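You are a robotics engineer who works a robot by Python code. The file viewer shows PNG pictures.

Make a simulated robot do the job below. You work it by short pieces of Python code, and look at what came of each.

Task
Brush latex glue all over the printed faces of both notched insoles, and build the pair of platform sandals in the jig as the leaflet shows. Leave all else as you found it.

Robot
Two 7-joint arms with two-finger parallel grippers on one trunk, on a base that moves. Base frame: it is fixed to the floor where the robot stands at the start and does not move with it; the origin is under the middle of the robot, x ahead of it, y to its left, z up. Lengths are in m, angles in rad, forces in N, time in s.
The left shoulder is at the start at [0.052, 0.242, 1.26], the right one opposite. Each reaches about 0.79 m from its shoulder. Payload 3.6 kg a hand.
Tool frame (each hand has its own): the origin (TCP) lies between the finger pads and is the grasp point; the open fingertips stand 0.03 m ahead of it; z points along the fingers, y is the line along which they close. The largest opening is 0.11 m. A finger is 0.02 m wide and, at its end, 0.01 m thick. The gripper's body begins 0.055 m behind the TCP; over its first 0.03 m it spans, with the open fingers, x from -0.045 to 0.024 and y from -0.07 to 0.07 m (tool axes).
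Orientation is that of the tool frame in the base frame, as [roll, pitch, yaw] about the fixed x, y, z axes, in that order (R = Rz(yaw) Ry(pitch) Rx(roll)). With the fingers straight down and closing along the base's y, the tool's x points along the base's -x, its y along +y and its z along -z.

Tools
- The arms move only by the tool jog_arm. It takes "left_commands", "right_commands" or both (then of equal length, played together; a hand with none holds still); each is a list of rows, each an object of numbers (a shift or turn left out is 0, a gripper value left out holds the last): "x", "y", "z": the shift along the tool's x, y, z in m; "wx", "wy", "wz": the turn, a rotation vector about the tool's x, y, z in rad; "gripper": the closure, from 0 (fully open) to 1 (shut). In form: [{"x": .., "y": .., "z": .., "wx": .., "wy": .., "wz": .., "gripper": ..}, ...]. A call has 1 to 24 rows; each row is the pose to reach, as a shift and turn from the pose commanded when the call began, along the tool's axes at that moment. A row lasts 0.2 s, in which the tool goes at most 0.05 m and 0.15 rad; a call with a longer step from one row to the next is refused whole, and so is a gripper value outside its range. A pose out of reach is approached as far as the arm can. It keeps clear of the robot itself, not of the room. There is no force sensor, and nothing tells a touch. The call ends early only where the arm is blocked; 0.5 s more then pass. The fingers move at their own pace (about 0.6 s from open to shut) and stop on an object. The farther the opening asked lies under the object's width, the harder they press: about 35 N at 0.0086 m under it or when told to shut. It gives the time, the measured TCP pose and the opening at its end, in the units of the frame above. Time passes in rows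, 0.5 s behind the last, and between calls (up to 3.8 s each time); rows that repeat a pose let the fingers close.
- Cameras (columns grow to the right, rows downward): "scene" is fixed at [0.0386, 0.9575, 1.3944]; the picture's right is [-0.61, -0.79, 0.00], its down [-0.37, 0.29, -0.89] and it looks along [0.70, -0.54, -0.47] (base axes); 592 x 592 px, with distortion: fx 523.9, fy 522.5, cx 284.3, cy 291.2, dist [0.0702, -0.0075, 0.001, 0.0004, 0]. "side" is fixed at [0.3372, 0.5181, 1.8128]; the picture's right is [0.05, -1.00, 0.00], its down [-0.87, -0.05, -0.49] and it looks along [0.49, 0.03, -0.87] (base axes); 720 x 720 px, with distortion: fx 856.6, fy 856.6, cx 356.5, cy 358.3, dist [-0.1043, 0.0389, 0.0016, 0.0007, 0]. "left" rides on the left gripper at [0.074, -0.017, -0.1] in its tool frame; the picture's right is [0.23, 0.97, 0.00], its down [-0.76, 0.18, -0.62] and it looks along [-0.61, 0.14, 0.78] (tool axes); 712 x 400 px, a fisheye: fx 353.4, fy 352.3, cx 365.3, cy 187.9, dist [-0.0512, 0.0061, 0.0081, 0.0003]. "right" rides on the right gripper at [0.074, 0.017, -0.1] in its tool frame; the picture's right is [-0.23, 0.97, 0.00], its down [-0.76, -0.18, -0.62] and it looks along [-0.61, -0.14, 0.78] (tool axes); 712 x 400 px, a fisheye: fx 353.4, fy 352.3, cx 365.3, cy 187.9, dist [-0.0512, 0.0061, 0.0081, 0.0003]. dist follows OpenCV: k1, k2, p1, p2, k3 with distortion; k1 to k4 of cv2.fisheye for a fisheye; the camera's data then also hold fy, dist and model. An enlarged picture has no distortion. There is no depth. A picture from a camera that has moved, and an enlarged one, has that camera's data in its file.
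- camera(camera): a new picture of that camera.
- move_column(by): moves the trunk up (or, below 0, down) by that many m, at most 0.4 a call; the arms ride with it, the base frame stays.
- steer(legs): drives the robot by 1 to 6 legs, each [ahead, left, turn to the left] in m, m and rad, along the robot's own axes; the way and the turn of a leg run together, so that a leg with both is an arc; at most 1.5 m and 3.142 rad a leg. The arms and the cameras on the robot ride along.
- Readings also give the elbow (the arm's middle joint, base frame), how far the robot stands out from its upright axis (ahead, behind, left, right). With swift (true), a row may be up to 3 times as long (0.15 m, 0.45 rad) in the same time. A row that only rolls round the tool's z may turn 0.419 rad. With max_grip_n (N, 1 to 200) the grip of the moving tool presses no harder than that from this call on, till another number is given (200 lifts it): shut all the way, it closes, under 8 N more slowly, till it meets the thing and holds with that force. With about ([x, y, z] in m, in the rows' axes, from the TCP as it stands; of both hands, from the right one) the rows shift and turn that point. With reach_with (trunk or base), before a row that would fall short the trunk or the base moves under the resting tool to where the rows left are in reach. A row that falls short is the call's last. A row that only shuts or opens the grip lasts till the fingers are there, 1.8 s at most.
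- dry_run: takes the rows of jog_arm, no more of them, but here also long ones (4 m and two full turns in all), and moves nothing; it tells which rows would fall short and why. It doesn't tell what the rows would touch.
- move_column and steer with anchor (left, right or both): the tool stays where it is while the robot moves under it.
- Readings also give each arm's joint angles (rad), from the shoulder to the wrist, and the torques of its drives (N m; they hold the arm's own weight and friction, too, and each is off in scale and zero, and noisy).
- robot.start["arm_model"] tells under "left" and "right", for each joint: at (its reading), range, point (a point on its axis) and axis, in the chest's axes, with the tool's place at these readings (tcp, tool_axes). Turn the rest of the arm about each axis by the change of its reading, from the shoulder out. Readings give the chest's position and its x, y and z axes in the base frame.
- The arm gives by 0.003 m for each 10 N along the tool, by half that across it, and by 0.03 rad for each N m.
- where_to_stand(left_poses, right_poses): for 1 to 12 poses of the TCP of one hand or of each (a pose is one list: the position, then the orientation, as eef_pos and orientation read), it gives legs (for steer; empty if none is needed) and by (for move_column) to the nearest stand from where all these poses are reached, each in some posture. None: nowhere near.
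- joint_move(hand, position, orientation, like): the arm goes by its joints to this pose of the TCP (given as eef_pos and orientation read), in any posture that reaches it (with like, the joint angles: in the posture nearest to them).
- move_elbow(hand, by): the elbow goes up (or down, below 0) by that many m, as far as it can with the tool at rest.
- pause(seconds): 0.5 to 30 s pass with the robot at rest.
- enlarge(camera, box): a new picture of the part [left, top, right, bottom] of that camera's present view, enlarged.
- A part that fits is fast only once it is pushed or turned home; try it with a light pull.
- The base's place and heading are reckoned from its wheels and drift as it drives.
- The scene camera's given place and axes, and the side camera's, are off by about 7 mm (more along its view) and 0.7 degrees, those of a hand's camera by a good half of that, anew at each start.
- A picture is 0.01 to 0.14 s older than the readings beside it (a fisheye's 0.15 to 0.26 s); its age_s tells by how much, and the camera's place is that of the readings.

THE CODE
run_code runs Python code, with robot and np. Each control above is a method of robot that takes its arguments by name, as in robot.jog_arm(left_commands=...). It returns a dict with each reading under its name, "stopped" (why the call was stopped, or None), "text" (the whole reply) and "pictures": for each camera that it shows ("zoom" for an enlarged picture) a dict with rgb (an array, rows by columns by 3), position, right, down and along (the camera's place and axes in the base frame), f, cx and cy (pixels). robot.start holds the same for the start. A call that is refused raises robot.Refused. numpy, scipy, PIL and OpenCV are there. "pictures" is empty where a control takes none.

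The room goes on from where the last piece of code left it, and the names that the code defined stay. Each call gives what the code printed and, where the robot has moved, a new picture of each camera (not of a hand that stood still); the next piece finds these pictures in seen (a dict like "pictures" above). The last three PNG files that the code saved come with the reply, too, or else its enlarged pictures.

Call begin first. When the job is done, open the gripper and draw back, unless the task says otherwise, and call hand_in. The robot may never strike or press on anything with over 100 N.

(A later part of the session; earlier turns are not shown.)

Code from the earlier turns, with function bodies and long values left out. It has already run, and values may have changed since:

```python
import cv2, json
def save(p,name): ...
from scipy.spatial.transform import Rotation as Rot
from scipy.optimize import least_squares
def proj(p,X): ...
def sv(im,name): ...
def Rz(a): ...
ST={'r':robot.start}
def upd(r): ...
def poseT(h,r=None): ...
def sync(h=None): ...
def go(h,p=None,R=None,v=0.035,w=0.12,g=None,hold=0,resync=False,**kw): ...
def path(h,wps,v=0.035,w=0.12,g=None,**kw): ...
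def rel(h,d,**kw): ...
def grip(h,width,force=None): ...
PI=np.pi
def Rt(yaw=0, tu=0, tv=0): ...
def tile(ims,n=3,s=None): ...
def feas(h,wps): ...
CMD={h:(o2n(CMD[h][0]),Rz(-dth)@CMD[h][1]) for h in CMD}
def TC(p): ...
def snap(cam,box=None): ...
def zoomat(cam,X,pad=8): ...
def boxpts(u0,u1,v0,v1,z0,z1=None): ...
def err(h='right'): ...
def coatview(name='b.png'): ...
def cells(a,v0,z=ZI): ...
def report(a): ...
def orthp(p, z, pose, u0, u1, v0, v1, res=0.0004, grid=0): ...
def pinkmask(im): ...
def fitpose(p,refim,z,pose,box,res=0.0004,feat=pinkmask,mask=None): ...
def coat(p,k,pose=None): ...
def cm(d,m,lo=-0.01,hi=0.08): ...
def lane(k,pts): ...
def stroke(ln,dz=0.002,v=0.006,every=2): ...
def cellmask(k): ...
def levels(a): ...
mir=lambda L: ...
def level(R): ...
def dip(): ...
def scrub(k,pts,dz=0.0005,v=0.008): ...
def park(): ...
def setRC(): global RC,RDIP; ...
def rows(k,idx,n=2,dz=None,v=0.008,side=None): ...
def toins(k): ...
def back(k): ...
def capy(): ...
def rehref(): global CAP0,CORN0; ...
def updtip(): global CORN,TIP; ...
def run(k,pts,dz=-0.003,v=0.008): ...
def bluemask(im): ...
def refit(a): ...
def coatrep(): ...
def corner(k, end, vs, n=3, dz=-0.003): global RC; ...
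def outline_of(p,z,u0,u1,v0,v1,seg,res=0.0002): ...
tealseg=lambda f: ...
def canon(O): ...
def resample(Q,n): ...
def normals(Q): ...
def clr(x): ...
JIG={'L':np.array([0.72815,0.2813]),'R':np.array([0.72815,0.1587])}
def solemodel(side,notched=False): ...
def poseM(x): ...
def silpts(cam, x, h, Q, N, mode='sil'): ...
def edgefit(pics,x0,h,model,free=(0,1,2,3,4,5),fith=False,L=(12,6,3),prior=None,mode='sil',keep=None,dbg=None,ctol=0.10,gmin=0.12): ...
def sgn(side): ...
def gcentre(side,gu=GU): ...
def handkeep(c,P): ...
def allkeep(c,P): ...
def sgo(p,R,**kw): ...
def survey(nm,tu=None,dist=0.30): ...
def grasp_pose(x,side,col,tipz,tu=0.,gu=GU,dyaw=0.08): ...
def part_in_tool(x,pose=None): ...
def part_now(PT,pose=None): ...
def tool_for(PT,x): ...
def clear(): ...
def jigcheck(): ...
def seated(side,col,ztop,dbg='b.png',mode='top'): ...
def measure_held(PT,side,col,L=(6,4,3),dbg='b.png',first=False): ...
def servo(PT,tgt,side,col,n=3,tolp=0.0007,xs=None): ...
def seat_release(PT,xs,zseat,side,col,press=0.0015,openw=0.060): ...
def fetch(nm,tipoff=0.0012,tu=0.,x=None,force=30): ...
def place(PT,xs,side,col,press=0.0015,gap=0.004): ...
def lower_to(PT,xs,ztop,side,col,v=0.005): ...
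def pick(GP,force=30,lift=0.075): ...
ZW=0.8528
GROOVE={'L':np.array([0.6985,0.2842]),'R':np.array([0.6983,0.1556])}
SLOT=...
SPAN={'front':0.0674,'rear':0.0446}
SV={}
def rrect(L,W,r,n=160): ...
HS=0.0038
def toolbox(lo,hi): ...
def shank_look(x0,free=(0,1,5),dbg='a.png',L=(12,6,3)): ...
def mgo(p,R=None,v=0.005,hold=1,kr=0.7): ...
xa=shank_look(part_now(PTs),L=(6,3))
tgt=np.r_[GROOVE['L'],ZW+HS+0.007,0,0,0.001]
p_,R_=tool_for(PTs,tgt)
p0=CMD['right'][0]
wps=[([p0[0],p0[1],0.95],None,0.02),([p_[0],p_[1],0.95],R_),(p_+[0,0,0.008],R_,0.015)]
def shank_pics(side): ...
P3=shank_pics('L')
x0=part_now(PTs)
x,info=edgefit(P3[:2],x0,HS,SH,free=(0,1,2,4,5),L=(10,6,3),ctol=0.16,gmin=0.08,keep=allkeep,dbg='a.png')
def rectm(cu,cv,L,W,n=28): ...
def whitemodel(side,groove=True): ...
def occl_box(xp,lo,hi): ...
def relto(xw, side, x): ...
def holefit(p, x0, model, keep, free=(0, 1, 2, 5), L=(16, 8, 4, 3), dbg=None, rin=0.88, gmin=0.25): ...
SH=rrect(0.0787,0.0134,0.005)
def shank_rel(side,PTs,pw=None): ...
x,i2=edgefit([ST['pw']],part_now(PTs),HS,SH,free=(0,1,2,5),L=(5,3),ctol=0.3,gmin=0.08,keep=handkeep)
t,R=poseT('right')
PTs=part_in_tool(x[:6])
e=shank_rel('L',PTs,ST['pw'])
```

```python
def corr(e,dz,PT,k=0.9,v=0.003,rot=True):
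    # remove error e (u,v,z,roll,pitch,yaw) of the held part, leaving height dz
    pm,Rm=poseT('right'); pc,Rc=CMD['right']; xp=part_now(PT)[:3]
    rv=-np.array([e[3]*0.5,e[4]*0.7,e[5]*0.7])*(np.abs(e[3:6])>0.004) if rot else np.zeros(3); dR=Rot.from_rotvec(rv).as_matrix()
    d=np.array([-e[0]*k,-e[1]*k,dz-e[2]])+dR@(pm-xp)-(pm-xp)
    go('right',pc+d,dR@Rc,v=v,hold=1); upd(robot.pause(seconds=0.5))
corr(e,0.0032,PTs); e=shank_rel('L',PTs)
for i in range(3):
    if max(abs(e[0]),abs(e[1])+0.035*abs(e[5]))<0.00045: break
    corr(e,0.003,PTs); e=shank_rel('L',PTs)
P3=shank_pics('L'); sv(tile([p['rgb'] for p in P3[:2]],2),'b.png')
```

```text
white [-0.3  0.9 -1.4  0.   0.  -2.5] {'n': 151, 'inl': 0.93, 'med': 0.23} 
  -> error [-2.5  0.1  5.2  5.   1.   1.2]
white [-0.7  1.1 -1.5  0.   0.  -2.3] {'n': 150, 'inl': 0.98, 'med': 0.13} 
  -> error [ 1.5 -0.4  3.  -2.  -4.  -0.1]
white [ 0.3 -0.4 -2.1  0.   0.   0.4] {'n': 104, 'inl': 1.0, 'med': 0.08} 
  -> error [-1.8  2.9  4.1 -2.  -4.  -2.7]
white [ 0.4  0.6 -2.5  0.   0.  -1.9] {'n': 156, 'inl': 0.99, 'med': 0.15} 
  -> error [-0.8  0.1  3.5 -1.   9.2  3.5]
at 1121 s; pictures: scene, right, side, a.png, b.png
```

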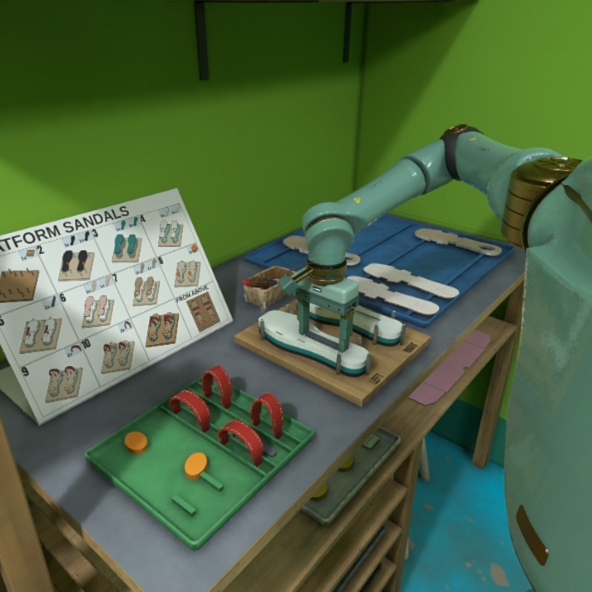

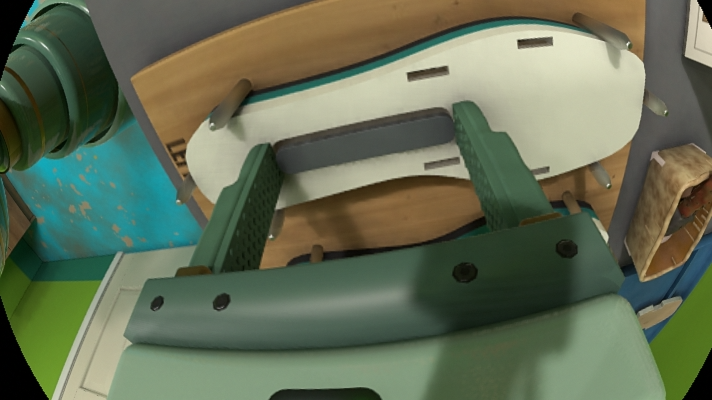

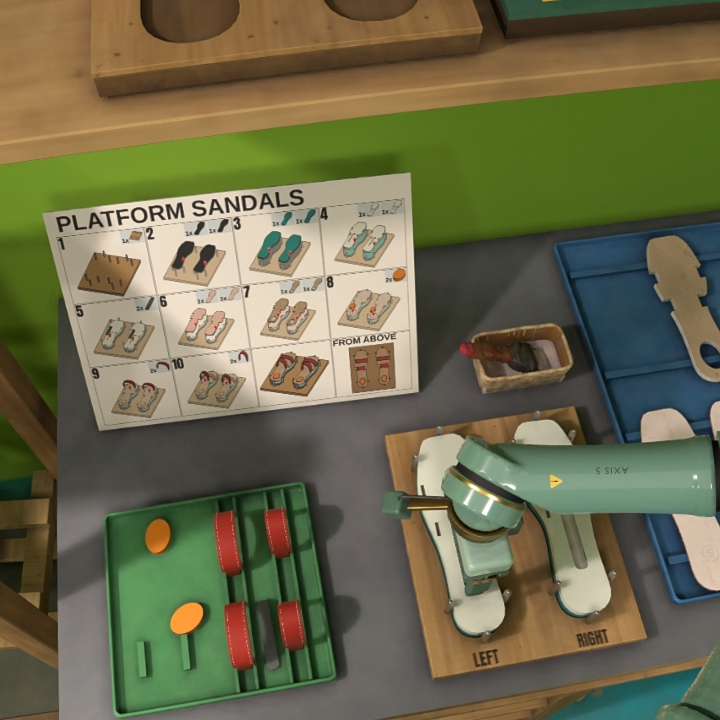

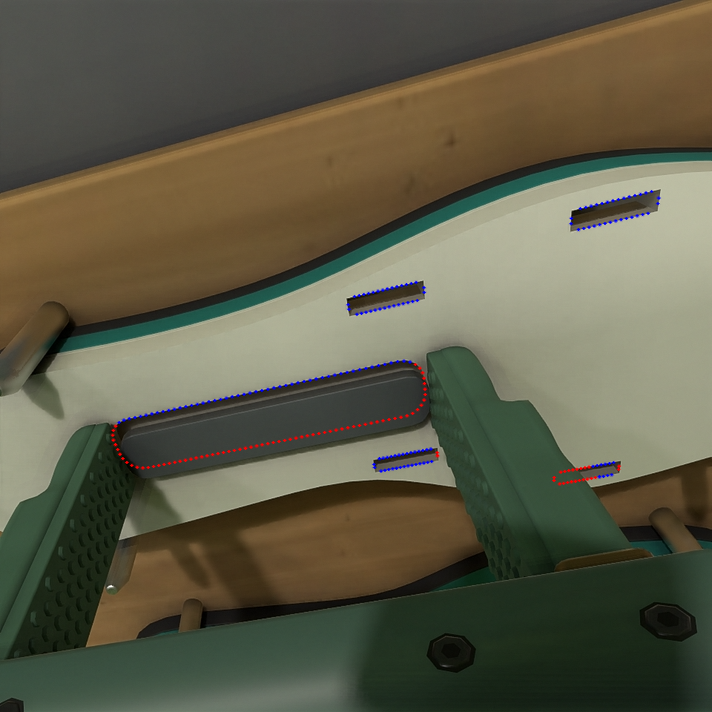

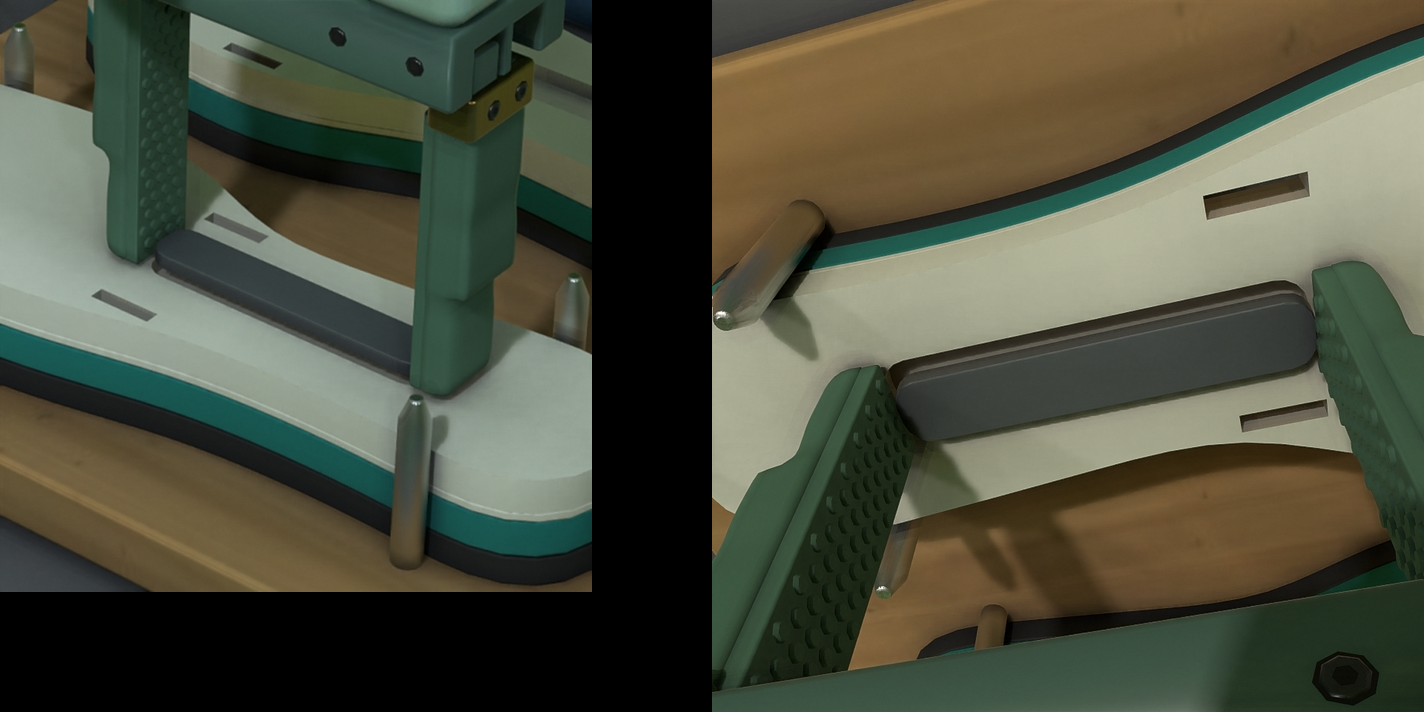

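```python
TC0=TC
def TC(p):
    c=TC0(p)
    if 'fix' in p:
        R,t=p['fix']; c=dict(c); c['position']=R@c['position']+t
        for k in('right','down','along'): c[k]=R@np.array(c[k])
        c['tool']=(R@c['tool'][0]+t,R@c['tool'][1])
    return c
def setfix(p,xw,w0):
    tw,Rw=poseM(xw); t0,R0=poseM(w0); R=R0@Rw.T; q=dict(p); q['fix']=(R,t0-R@tw); return q
def shank_rel(side,PTs,dbg='b.png'):
    g=GROOVE[side]; x0=part_now(PTs)
    pw=zoomat('right',boxpts(g[0]-0.045,g[0]+0.093,g[1]-0.03,g[1]+0.035,ZW)); w0=np.r_[JIG[side],ZW,0,0,0]
    ps=zoomat('scene',boxpts(g[0]-0.05,g[0]+0.05,g[1]-0.02,g[1]+0.02,ZW,ZW+0.012))
    xw,iw=holefit(pw,w0,whitemodel(side),occl_box(x0,[-.041,-.0072,-.0045],[.041,.0072,.0006]))
    xr=relto(xw[:6],side,x0); q=setfix(pw,xw,w0)
    x,i2=edgefit([ps,q],xr,HS,SH,free=(0,1,2,5),L=(7,4,3),ctol=0.3,gmin=0.1,keep=allkeep,dbg=dbg)
    e=x[:6]-np.r_[g,ZW+HS,0,0,0]
    print('white',((xw[:6]-w0)*1000).round(1),iw['n'],iw['inl'],'hand only',((xr-np.r_[g,ZW+HS,0,0,0])*1000).round(1),'\n  -> error',(e*1000).round(1),i2['n'],i2['inl'],i2['med']); return e
e=shank_rel('L',PTs)
```

```text
white [ 0.4  0.6 -2.5  0.   0.  -1.9] 156 0.99 hand only [-0.8  0.1  3.5 -1.   9.2  3.5] 
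  -> error [ 1.4 -1.6  0.3 -1.   9.2 -1.6] [119, 150] 0.74 0.27
at 1121 s; pictures: b.png
```

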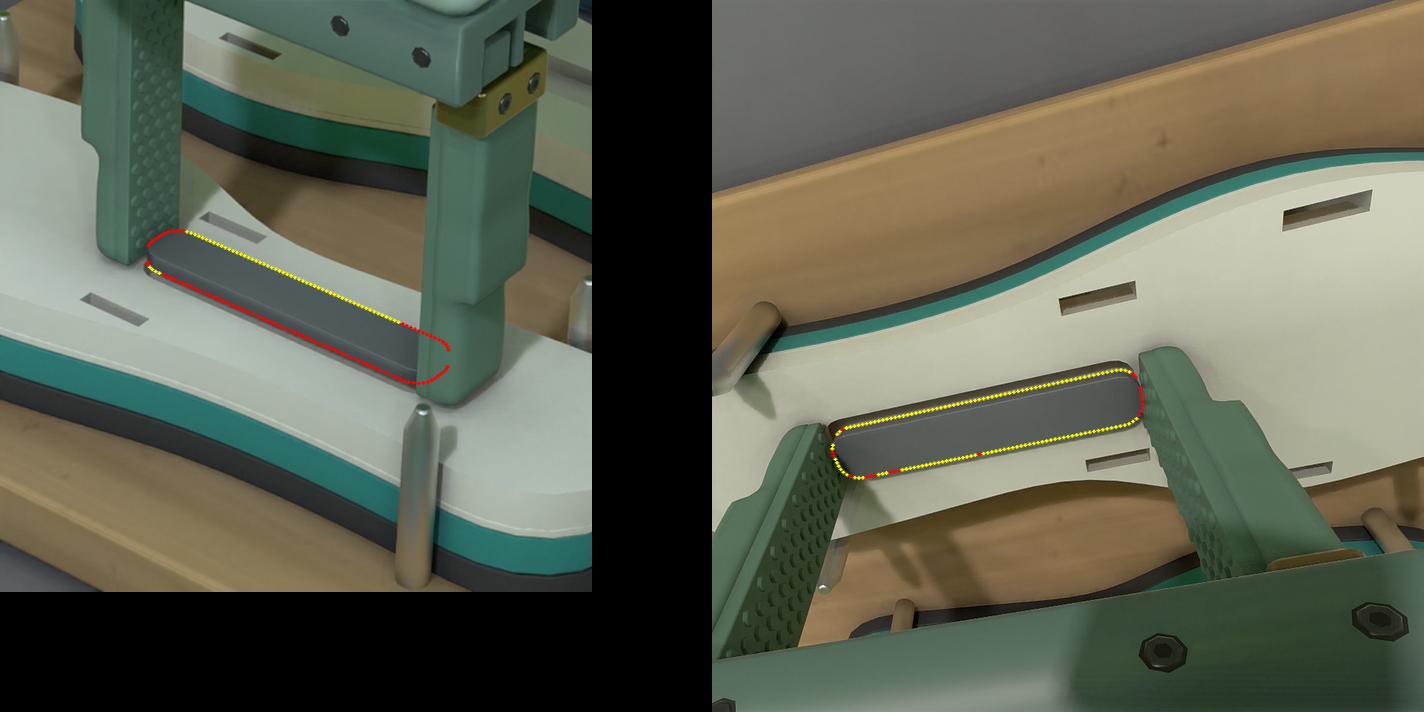

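```python
g=GROOVE['L']; x0=part_now(PTs); w0=np.r_[JIG['L'],ZW,0,0,0]
pw=zoomat('right',boxpts(g[0]-0.045,g[0]+0.093,g[1]-0.03,g[1]+0.035,ZW))
xw,iw=holefit(pw,w0,whitemodel('L'),occl_box(x0,[-.041,-.0072,-.0045],[.041,.0072,.0006]))
xw6,iw6=holefit(pw,xw,whitemodel('L'),occl_box(x0,[-.041,-.0072,-.0045],[.041,.0072,.0006]),free=(0,1,2,3,4,5),L=(3,3)); print((xw6-w0)*1000,iw6)
x,i2=edgefit([pw],x0,HS,SH,free=(0,1,5),L=(5,3),ctol=0.3,gmin=0.08,keep=handkeep); print('in hand change',((x[:6]-x0)*1000).round(1),i2)
ims=[]
for du in(-0.038,0.038):
    ims.append(zoomat('right',boxpts(g[0]+du-0.014,g[0]+du+0.014,g[1]-0.012,g[1]+0.012,ZW))['rgb'])
ps=zoomat('scene',boxpts(g[0]+0.0,g[0]+0.05,g[1]-0.012,g[1]+0.012,ZW,ZW+0.01)); ims.append(ps['rgb'])
ims.append(zoomat('side',boxpts(g[0]-0.05,g[0]+0.05,g[1]-0.01,g[1]+0.02,ZW))['rgb'])
sv(tile([(255*(i/255.)**0.7).astype(np.uint8) for i in ims],2),'a.png')
print(ST['r']['right_gripper_width'],poseT('right')[0])
```

```text
[ 0.3858  0.684  -2.4276  2.0711 -1.3597 -1.3316] {'n': 156, 'inl': 0.99, 'med': 0.17}
in hand change [ 1.6 -0.2  0.   0.   0.  -3.3] {'n': [152], 'inl': 0.51, 'med': 0.7, 'sd': array([0.14, 0.03, 0.  , 0.  , 0.  , 1.71, 0.  ])}
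0.0793 [0.6991 0.2852 0.8823]
at 1121 s; pictures: a.png
```

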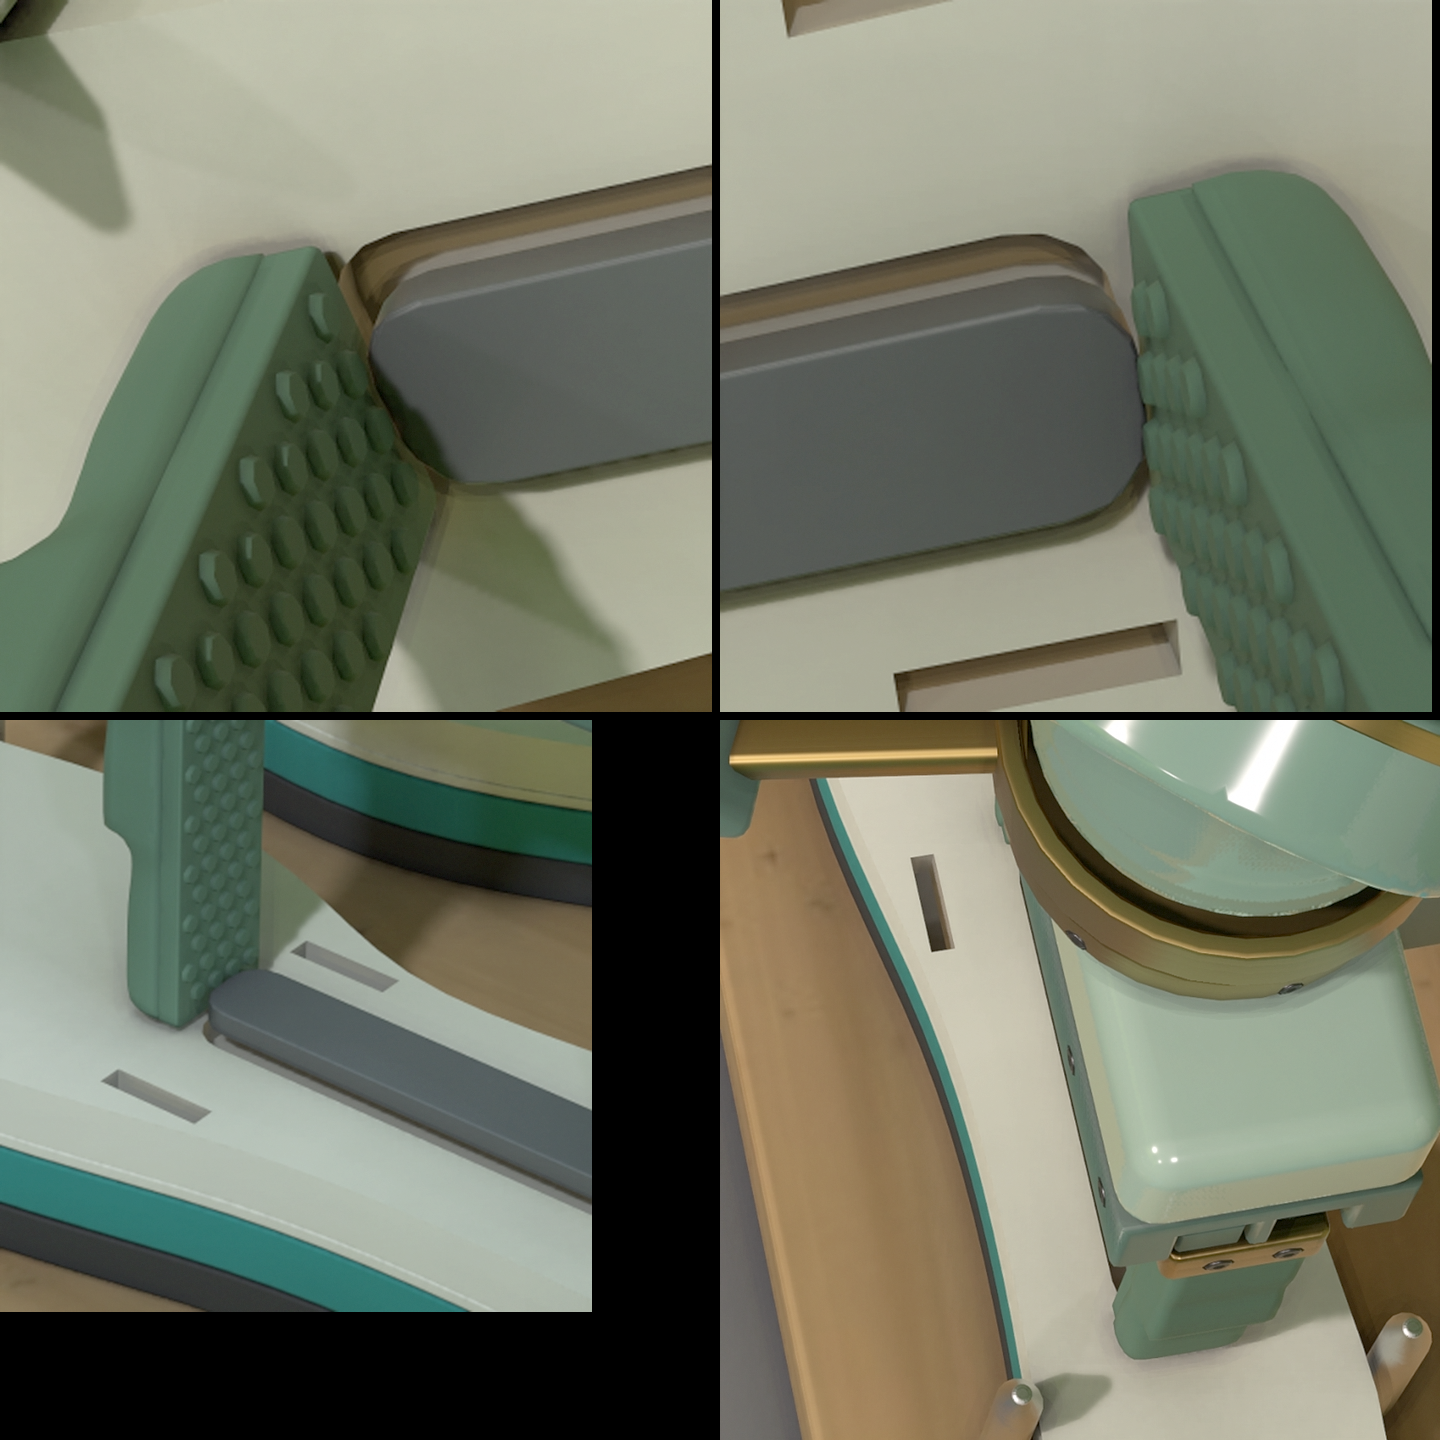

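```python
c=TC(pw); t,R=poseT('right'); print((c['position']-t)@R, pw['pose'], t)
c=TC(ST['pw']); print((c['position']-ST['pw']['tool'][0])@ST['pw']['tool'][1])
for k in ('A1','A2','B1','B2'):
    c=TC(SV[k]); t,R=SV[k]['tool']; print(((c['position']-t)@R*1000).round(2))
```

```text
[ 0.0735  0.02   -0.1001] (array([0.7196, 0.3587, 0.9823]), array([[ 0.9725, -0.1806, -0.147 ],
       [-0.2328, -0.765 , -0.6005],
       [-0.004 ,  0.6182, -0.786 ]])) [0.6991 0.2852 0.8823]
[ 0.0735  0.02   -0.1001]
[  73.55   19.83 -100.42]
[ 74.69  19.4  -99.91]
[  73.47   18.59 -102.95]
[  74.45   19.89 -101.77]
at 1121 s; pictures: none, as the robot has not moved
```

```python
t,R=poseT('right'); tc,Rc_=pw['pose']; CIT=(R.T@(tc-t),R.T@Rc_); print(CIT[0])
def pictool(p):
    tc,Rc_=p['pose']; R=Rc_@CIT[1].T; return tc-R@CIT[0],R
snap0=snap
def snap(cam,box=None):
    p=snap0(cam,box)
    if cam=='right': p['tool']=pictool(p)
    return p
sp=ST['sp']; sp['tool']=pictool(sp)
x,i2=edgefit([sp],part_now(PTs,sp['tool']),HS,SH,free=(0,1,2,5),L=(8,5,3),ctol=0.3,gmin=0.06,keep=handkeep,dbg='a.png'); PT2=part_in_tool(x[:6],sp['tool']); print(PT2[0]*1000,PTs[0]*1000,i2)
PTs=PT2
def shank_rel(side,PTs,dbg='b.png'):
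    g=GROOVE[side]; x0=part_now(PTs)
    pw=zoomat('right',boxpts(g[0]-0.045,g[0]+0.093,g[1]-0.03,g[1]+0.035,ZW)); w0=np.r_[JIG[side],ZW,0,0,0]; x0=part_now(PTs,pw['tool'])
    xw,iw=holefit(pw,w0,whitemodel(side),occl_box(x0,[-.041,-.0072,-.0045],[.041,.0072,.0006]))
    xr=relto(xw[:6],side,x0); e=xr-np.r_[g,ZW+HS,0,0,0]
    ps=zoomat('scene',boxpts(g[0]-0.05,g[0]+0.05,g[1]-0.02,g[1]+0.02,ZW,ZW+0.012))
    Q,N=SH; far=N[:,1]<-0.95
    x,i2=edgefit([ps],xr,HS,(Q[far],N[far]),free=(2,),L=(8,4,3),ctol=0.3,gmin=0.1,keep=allkeep,dbg=dbg)
    # slide along the hand camera's ray until the far edge agrees in the scene picture
    ray=xr[:3]-TC(setfix(pw,xw,w0))['position']; ray/=ray[2]; cs=TC(ps)['position']; n=np.cross(x[:3]-cs,[1,0,0]); s_=((x[:3]-xr[:3])@n)/(ray@n)
    e2=e.copy(); e2[:3]+=ray*s_
    print('white',((xw[:6]-w0)*1000).round(1),iw['n'],iw['inl'],'hand only',(e*1000).round(1),'with scene',(e2[:3]*1000).round(1),i2['n'],i2['inl']); return (e+e2)/2
e=shank_rel('L',PTs)
```

```text
[ 0.0735  0.02   -0.1001]
[-1.5906  1.7007 27.2496] [-0.134  -0.8212 24.7567] {'n': [149], 'inl': 0.99, 'med': 0.1, 'sd': array([0.16, 0.18, 0.31, 0.  , 0.  , 1.  , 0.  ])}
white [ 0.4  0.6 -2.5  0.   0.  -1.9] 156 0.99 hand only [ 1.7 -1.3  1.  -1.   9.2 -0.7] with scene [ 1.6 -1.6  0.4] [55] 1.0
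at 1121 s; pictures: a.png, b.png
```

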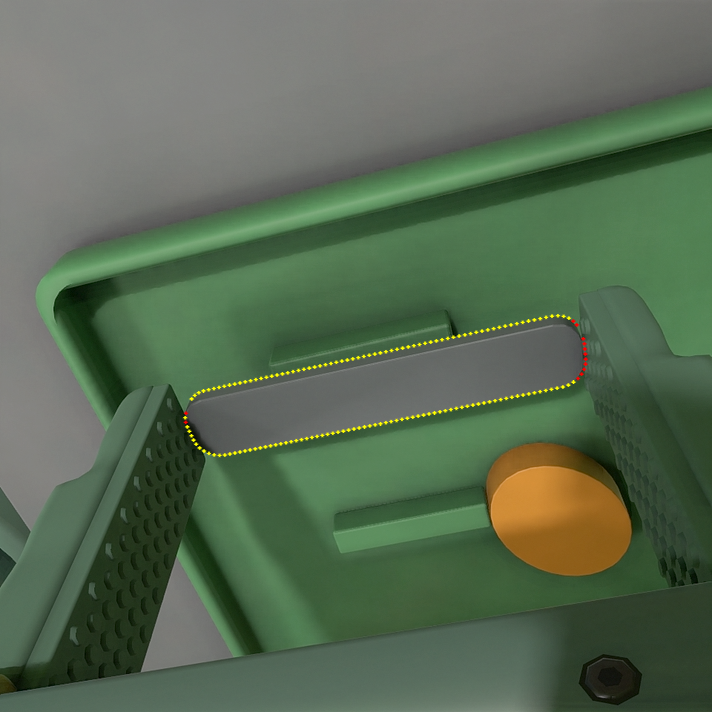

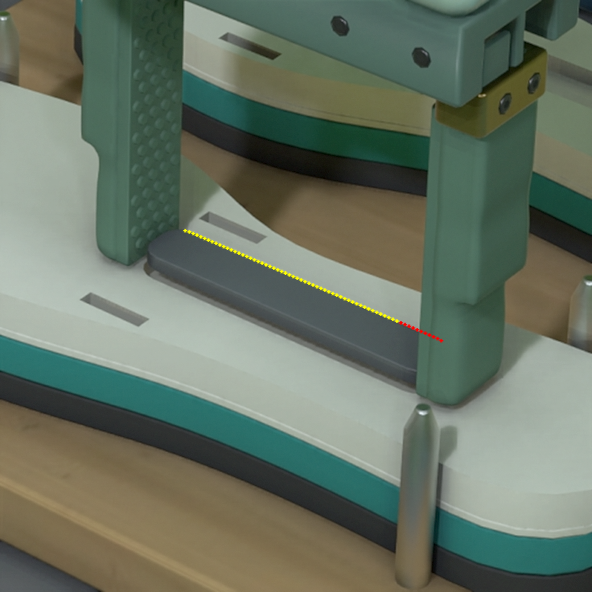

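```python
def fine(measure,PT,dz,tol=0.0004,n=6,k=0.7,e=None,half=0.035):
    for i in range(n):
        if e is None: e=measure()
        if max(abs(e[0]),abs(e[1])+half*abs(e[5]))<tol and abs(e[2]-dz)<0.0009: return e
        d=np.array([-e[0]*k,-e[1]*k,(dz-e[2])*k]); d[np.abs(d)<0.00012]=0
        pc,Rc=CMD['right']; dR=Rz(-e[5]*0.7) if abs(e[5])>0.005 else np.eye(3)
        go('right',pc+d,dR@Rc,v=0.001,hold=1); upd(robot.pause(seconds=0.5)); e=measure()
    return e
e=fine(lambda:shank_rel('L',PTs),PTs,0.0013,e=e)
```

```text
white [ 1.2  0.1 -2.8  0.   0.  -2.7] 155 0.99 hand only [ 1.9 -1.1  1.5 -2.6  9.  -0.6] with scene [ 1.8 -1.4  1. ] [55] 1.0
white [ 0.2  0.3 -1.6  0.   0.  -1.8] 105 1.0 hand only [ 0.6  1.2  1.7 -1.4  8.7 -1.3] with scene [0.6 1.  1.3] [55] 1.0
white [-0.5  0.8 -1.7  0.   0.  -1.2] 158 0.97 hand only [-0.  -0.8  2.4 -2.4 10.5 -1.3] with scene [-0.2 -1.6  1. ] [56] 1.0
white [ 0.8 -0.1 -1.1  0.   0.  -1.7] 155 0.97 hand only [-0.3  0.3  1.6 -1.8  9.7 -0.5] with scene [-0.4 -0.1  1. ] [56] 1.0
at 1126 s; pictures: scene, side, b.png
```

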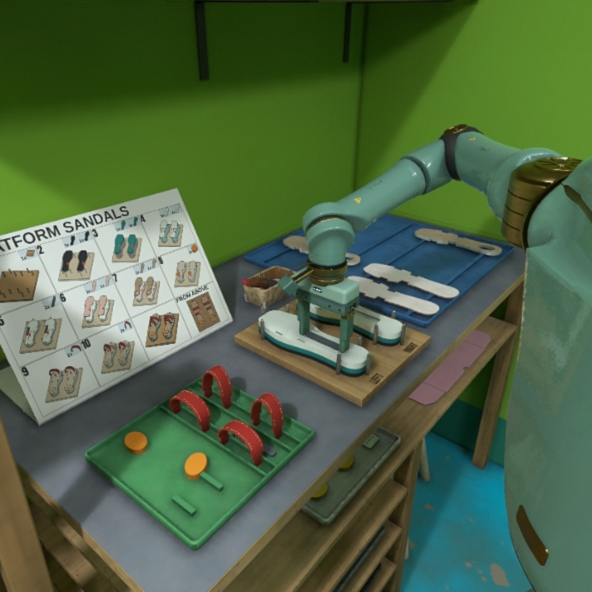

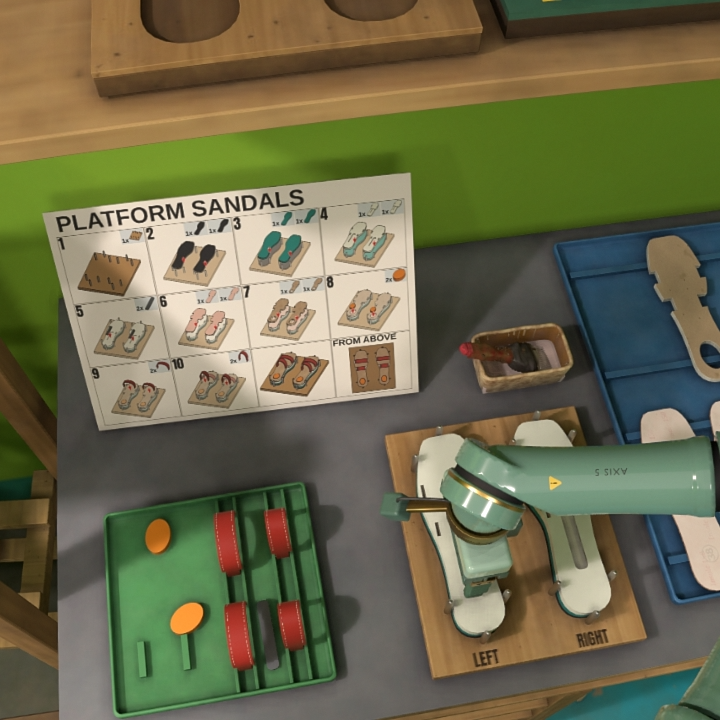

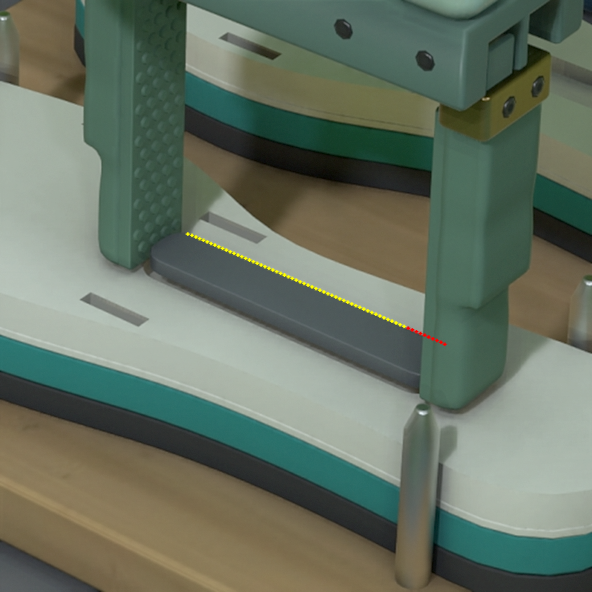

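```python
grip('right',0.0845); upd(robot.pause(seconds=0.5))
P3=shank_pics('L'); sv(tile([p['rgb'] for p in P3[:2]],2),'b.png')
```

```text
at 1127 s; pictures: scene, right, side, b.png
```

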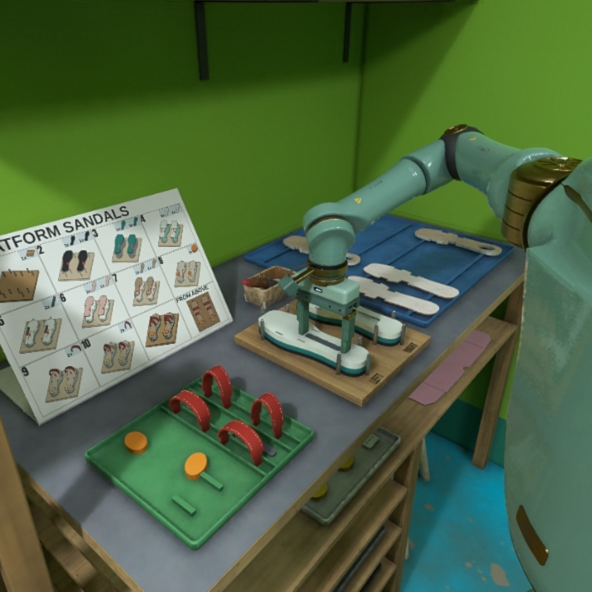

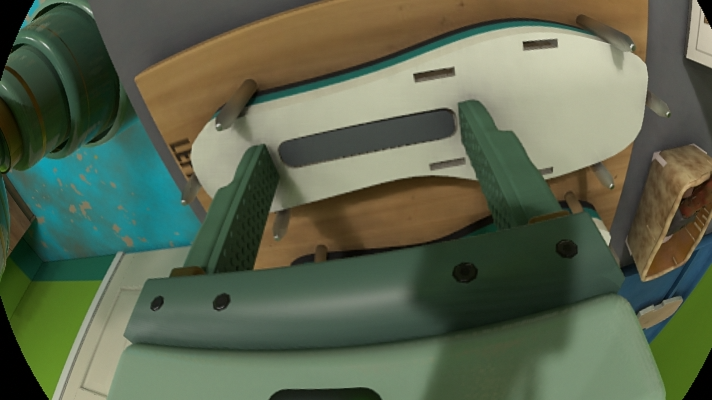

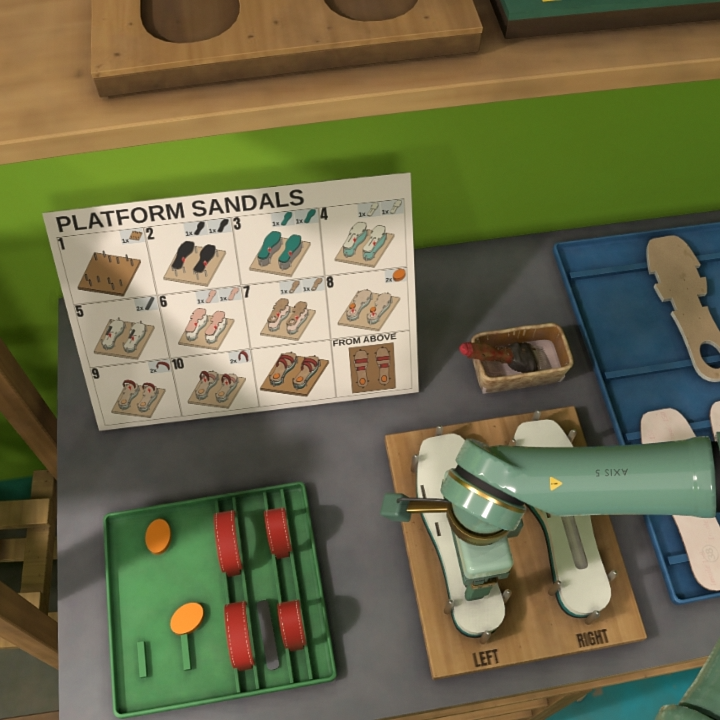

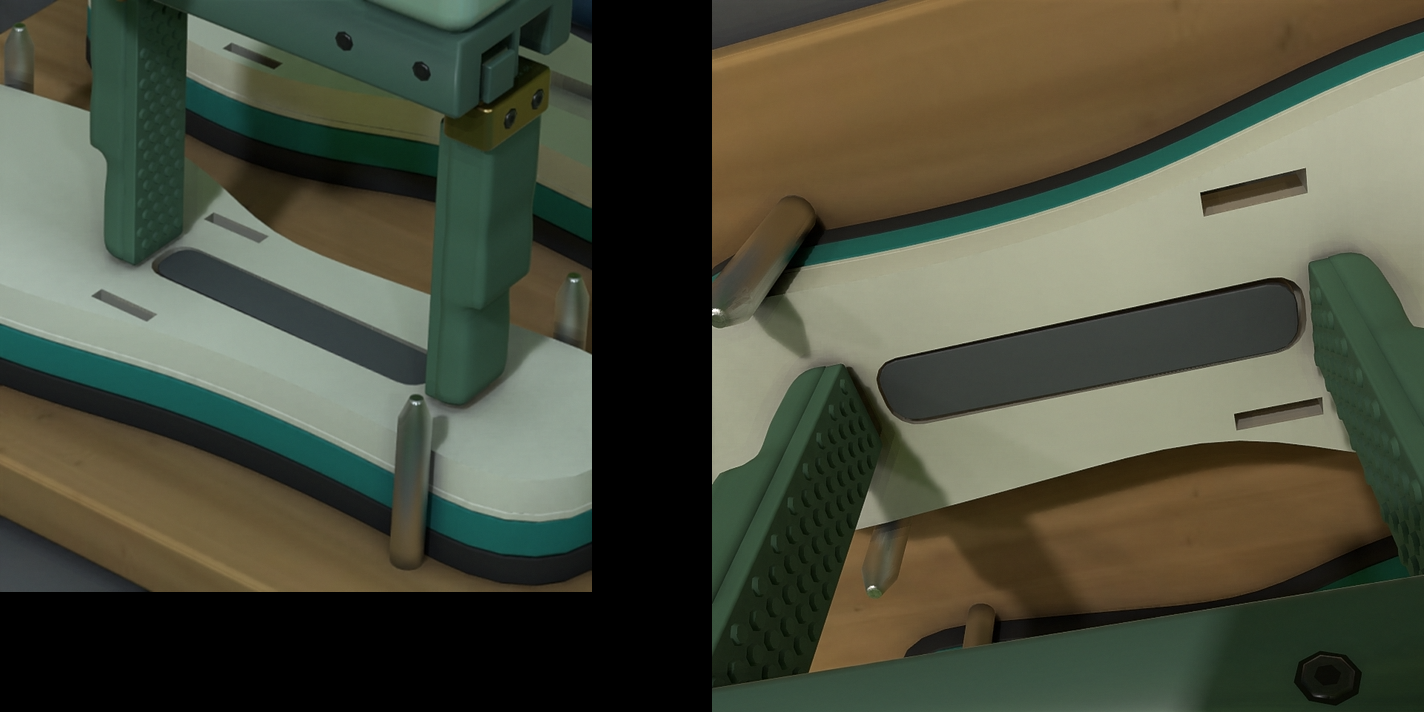

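```python
def shank_look(x0,free=(0,1,5),dbg='a.png',L=(12,6,3),keep=handkeep):
    upd(robot.pause(seconds=0.5))
    p=zoomat('right',boxpts(x0[0]-0.055,x0[0]+0.055,x0[1]-0.03,x0[1]+0.03,x0[2])); ST['sp']=p
    x,info=edgefit([p],x0,HS,SH,free=free,L=L,ctol=0.25,gmin=0.06,keep=keep,dbg=dbg)
    t,R=p['tool']; print('shank',x[[0,1,2,5]].round(4),'in tool',((x[:3]-t)@R*1000).round(1),info['n'],info['inl'],info['med']); return x[:6]
rel('right',[0,0,0.012],v=0.005); rel('right',[0,0,0.06],v=0.02); sync('right')
xb=np.array([0.6552,0.5203,0.8115,0,0,0.0515]); RB=Rz(0.045)@Rt(-PI/2)
grip('right',0.086)
path('right',[([xb[0],xb[1],0.955],RB),([xb[0],xb[1],0.905],RB,0.015)]); upd(robot.pause(seconds=0.5)); print(err())
mgo([xb[0],xb[1],0.90],RB)
xb2=shank_look(xb)
BX=boxpts(0.59,0.72,0.48,0.56,0.805,0.90)
sv(tile([zoomat('scene',BX)['rgb'],zoomat('side',BX)['rgb']],2),'b.png')
```

```text
[ 2.3  1.2 -1.5 -6.9 -2.9  1.1]
mgo err [ 0.3 -2.2  0.7  6.1 -1.3  1.1]
shank [0.6556 0.522  0.8115 0.0506] in tool [ 1.3  0.3 90.9] [99] 0.79 0.09
at 1134 s; pictures: scene, right, side, a.png, b.png
```

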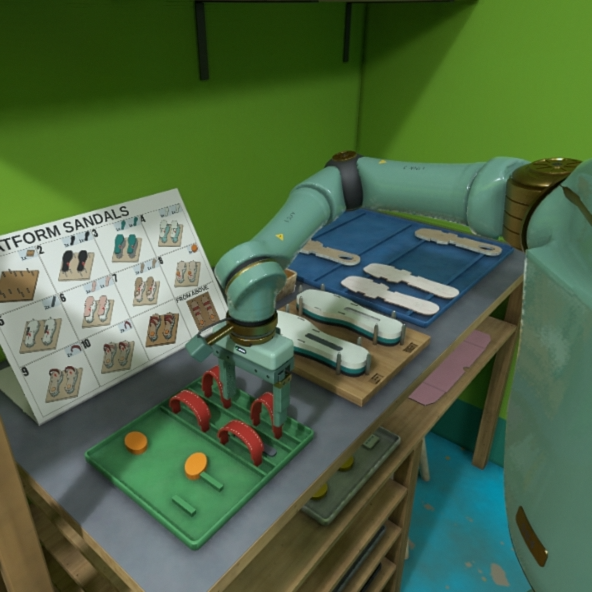

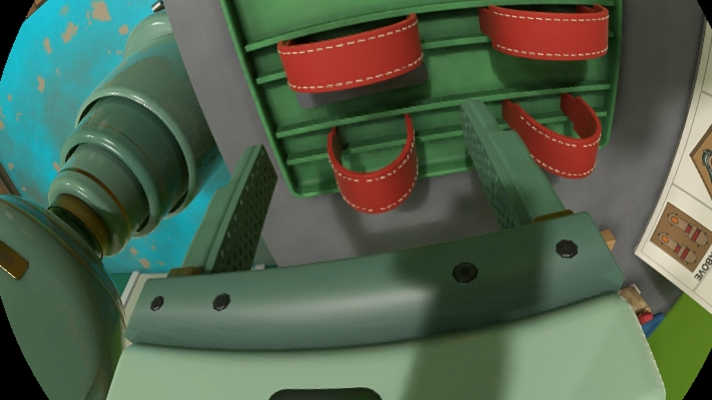

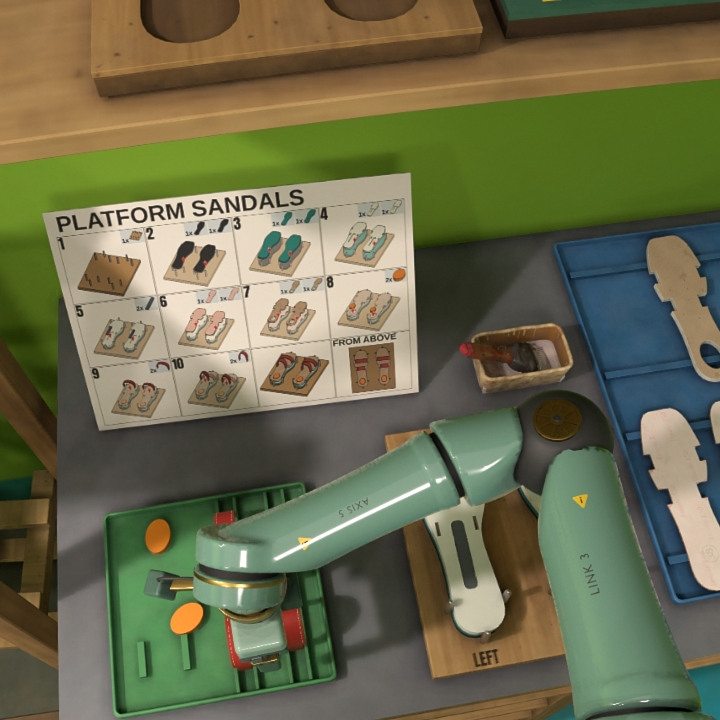

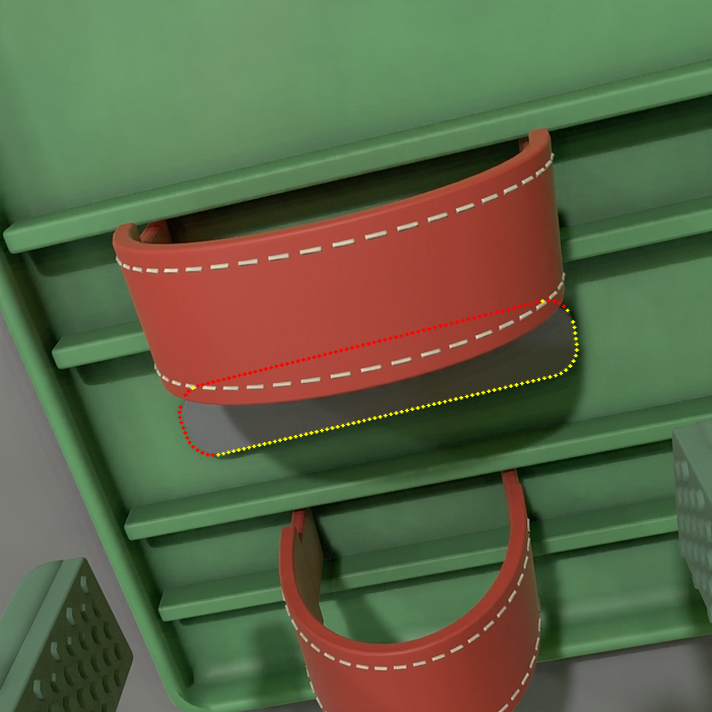

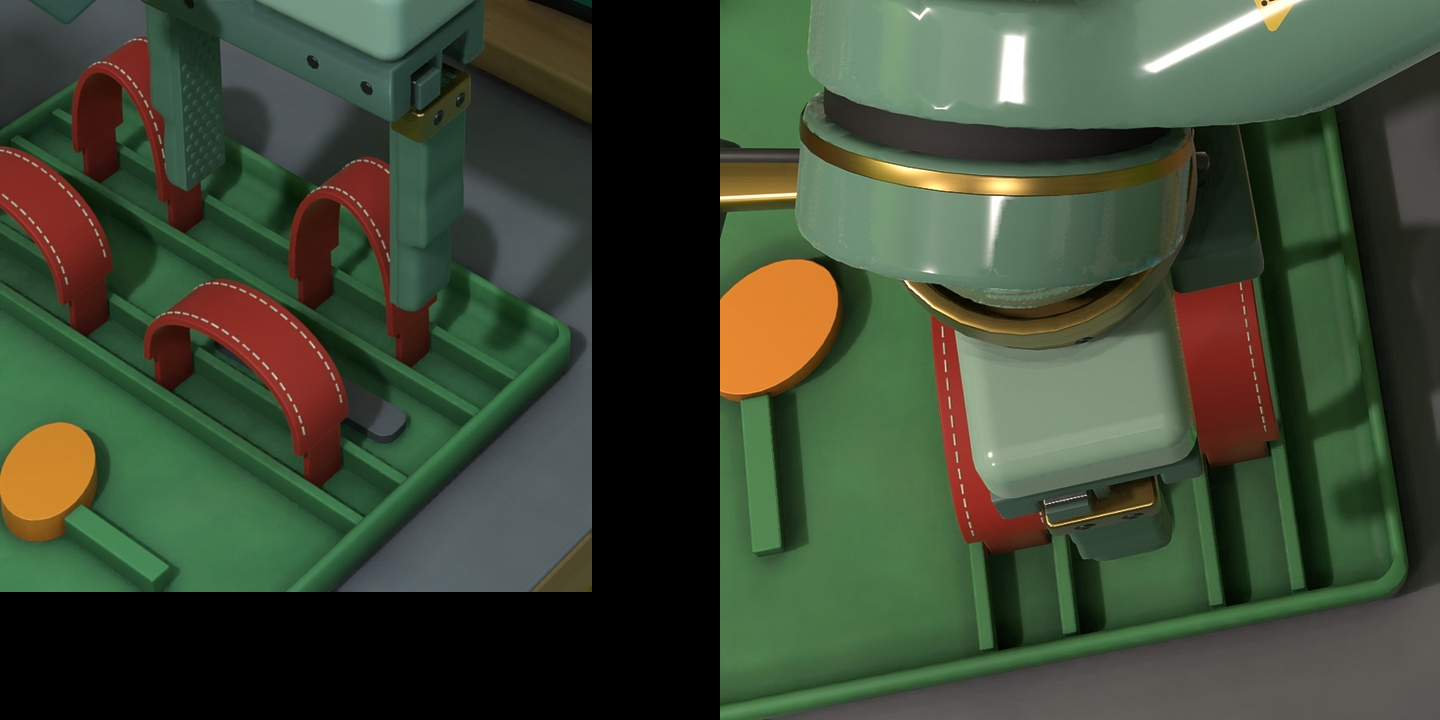

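```python
xb=np.array([0.6555,0.5212,0.8115,0,0,0.051])
mgo([xb[0]-0.0012,xb[1],0.868],RB,v=0.008)
mgo([xb[0]-0.0012,xb[1],0.847],RB,v=0.006)
xb2=shank_look(xb)
BX=toolbox([-0.025,-0.06,0.0],[0.025,0.06,0.04])
save(zoomat('scene',BX),'b.png')
```

```text
mgo err [ 0.2  1.5 -1.8 -1.2  4.5  0.1]
mgo err [ 0.5 -1.3  1.6  1.2 -3.5  1.1]
shank [0.6539 0.5217 0.8115 0.023 ] in tool [ 0.8  1.3 37.4] [67] 0.42 1.55
at 1138 s; pictures: scene, right, side, a.png, b.png
```

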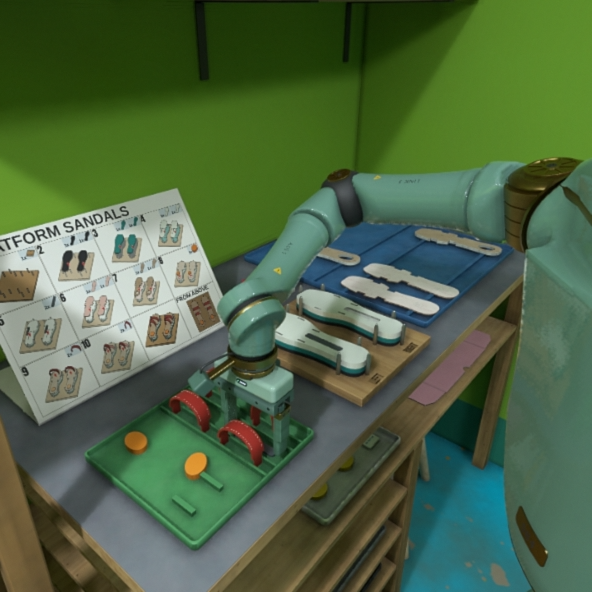

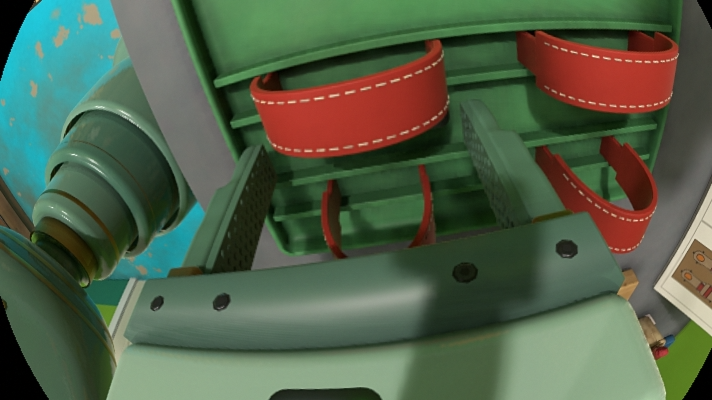

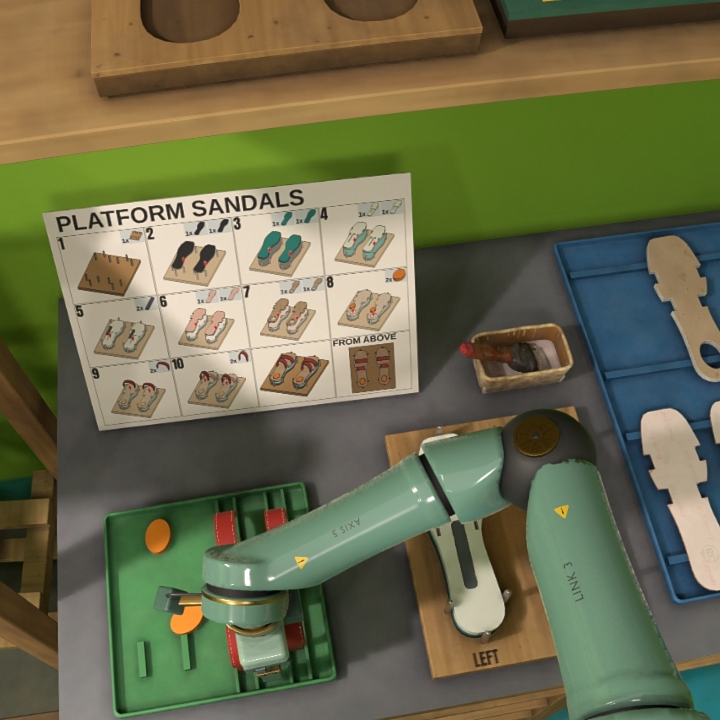

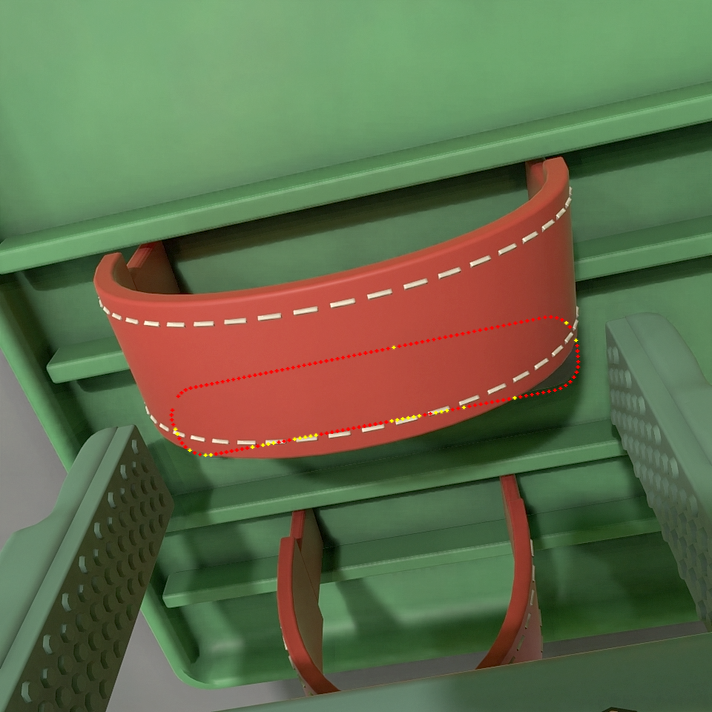

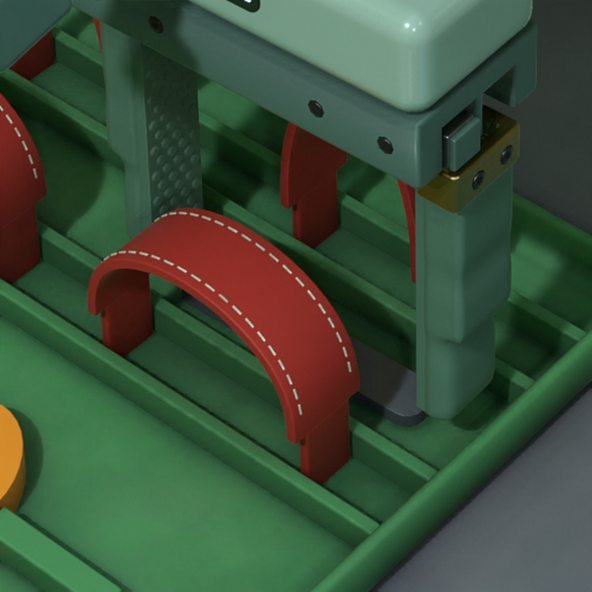

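```python
print(err(),np.round(ST['r']['right_joint torques'],1))
pm=poseT('right')[0]
rel('right',[-0.0003,0.0006,0.8405-pm[2]],v=0.002,hold=1); upd(robot.pause(seconds=0.5)); print(poseT('right')[0],err(),np.round(ST['r']['right_joint torques'],1))
BX=boxpts(0.597,0.635,0.505,0.535,0.805,0.825)
a=zoomat('scene',BX)
rel('right',[0,0,-0.002],v=0.001,hold=1); upd(robot.pause(seconds=0.5)); print(poseT('right')[0],err(),np.round(ST['r']['right_joint torques'],1))
b=zoomat('scene',BX); c=zoomat('right',boxpts(0.68,0.72,0.505,0.54,0.81)); sv(tile([(255*(i['rgb']/255.)**0.7).astype(np.uint8) for i in(a,b,c)],3,0.75),'b.png')
```

```text
[ 3.3 -0.7 -1.  -0.3 -1.3  2.7] [12.5  1.8  6.3  1.6 -0.   0.1 -0. ]
[0.6532 0.522  0.8396] [ 2.1  0.7 -1.9 -0.3 -1.3  2.7] [12.8  1.9  6.1  1.5 -0.1  0.1 -0. ]
[0.6548 0.5217 0.8385] [ 3.6  0.4 -1.  -0.3 -1.3  2.7] [12.6  1.6  6.1  1.8 -0.   0.2  0. ]
at 1142 s; pictures: scene, right, side, b.png
```

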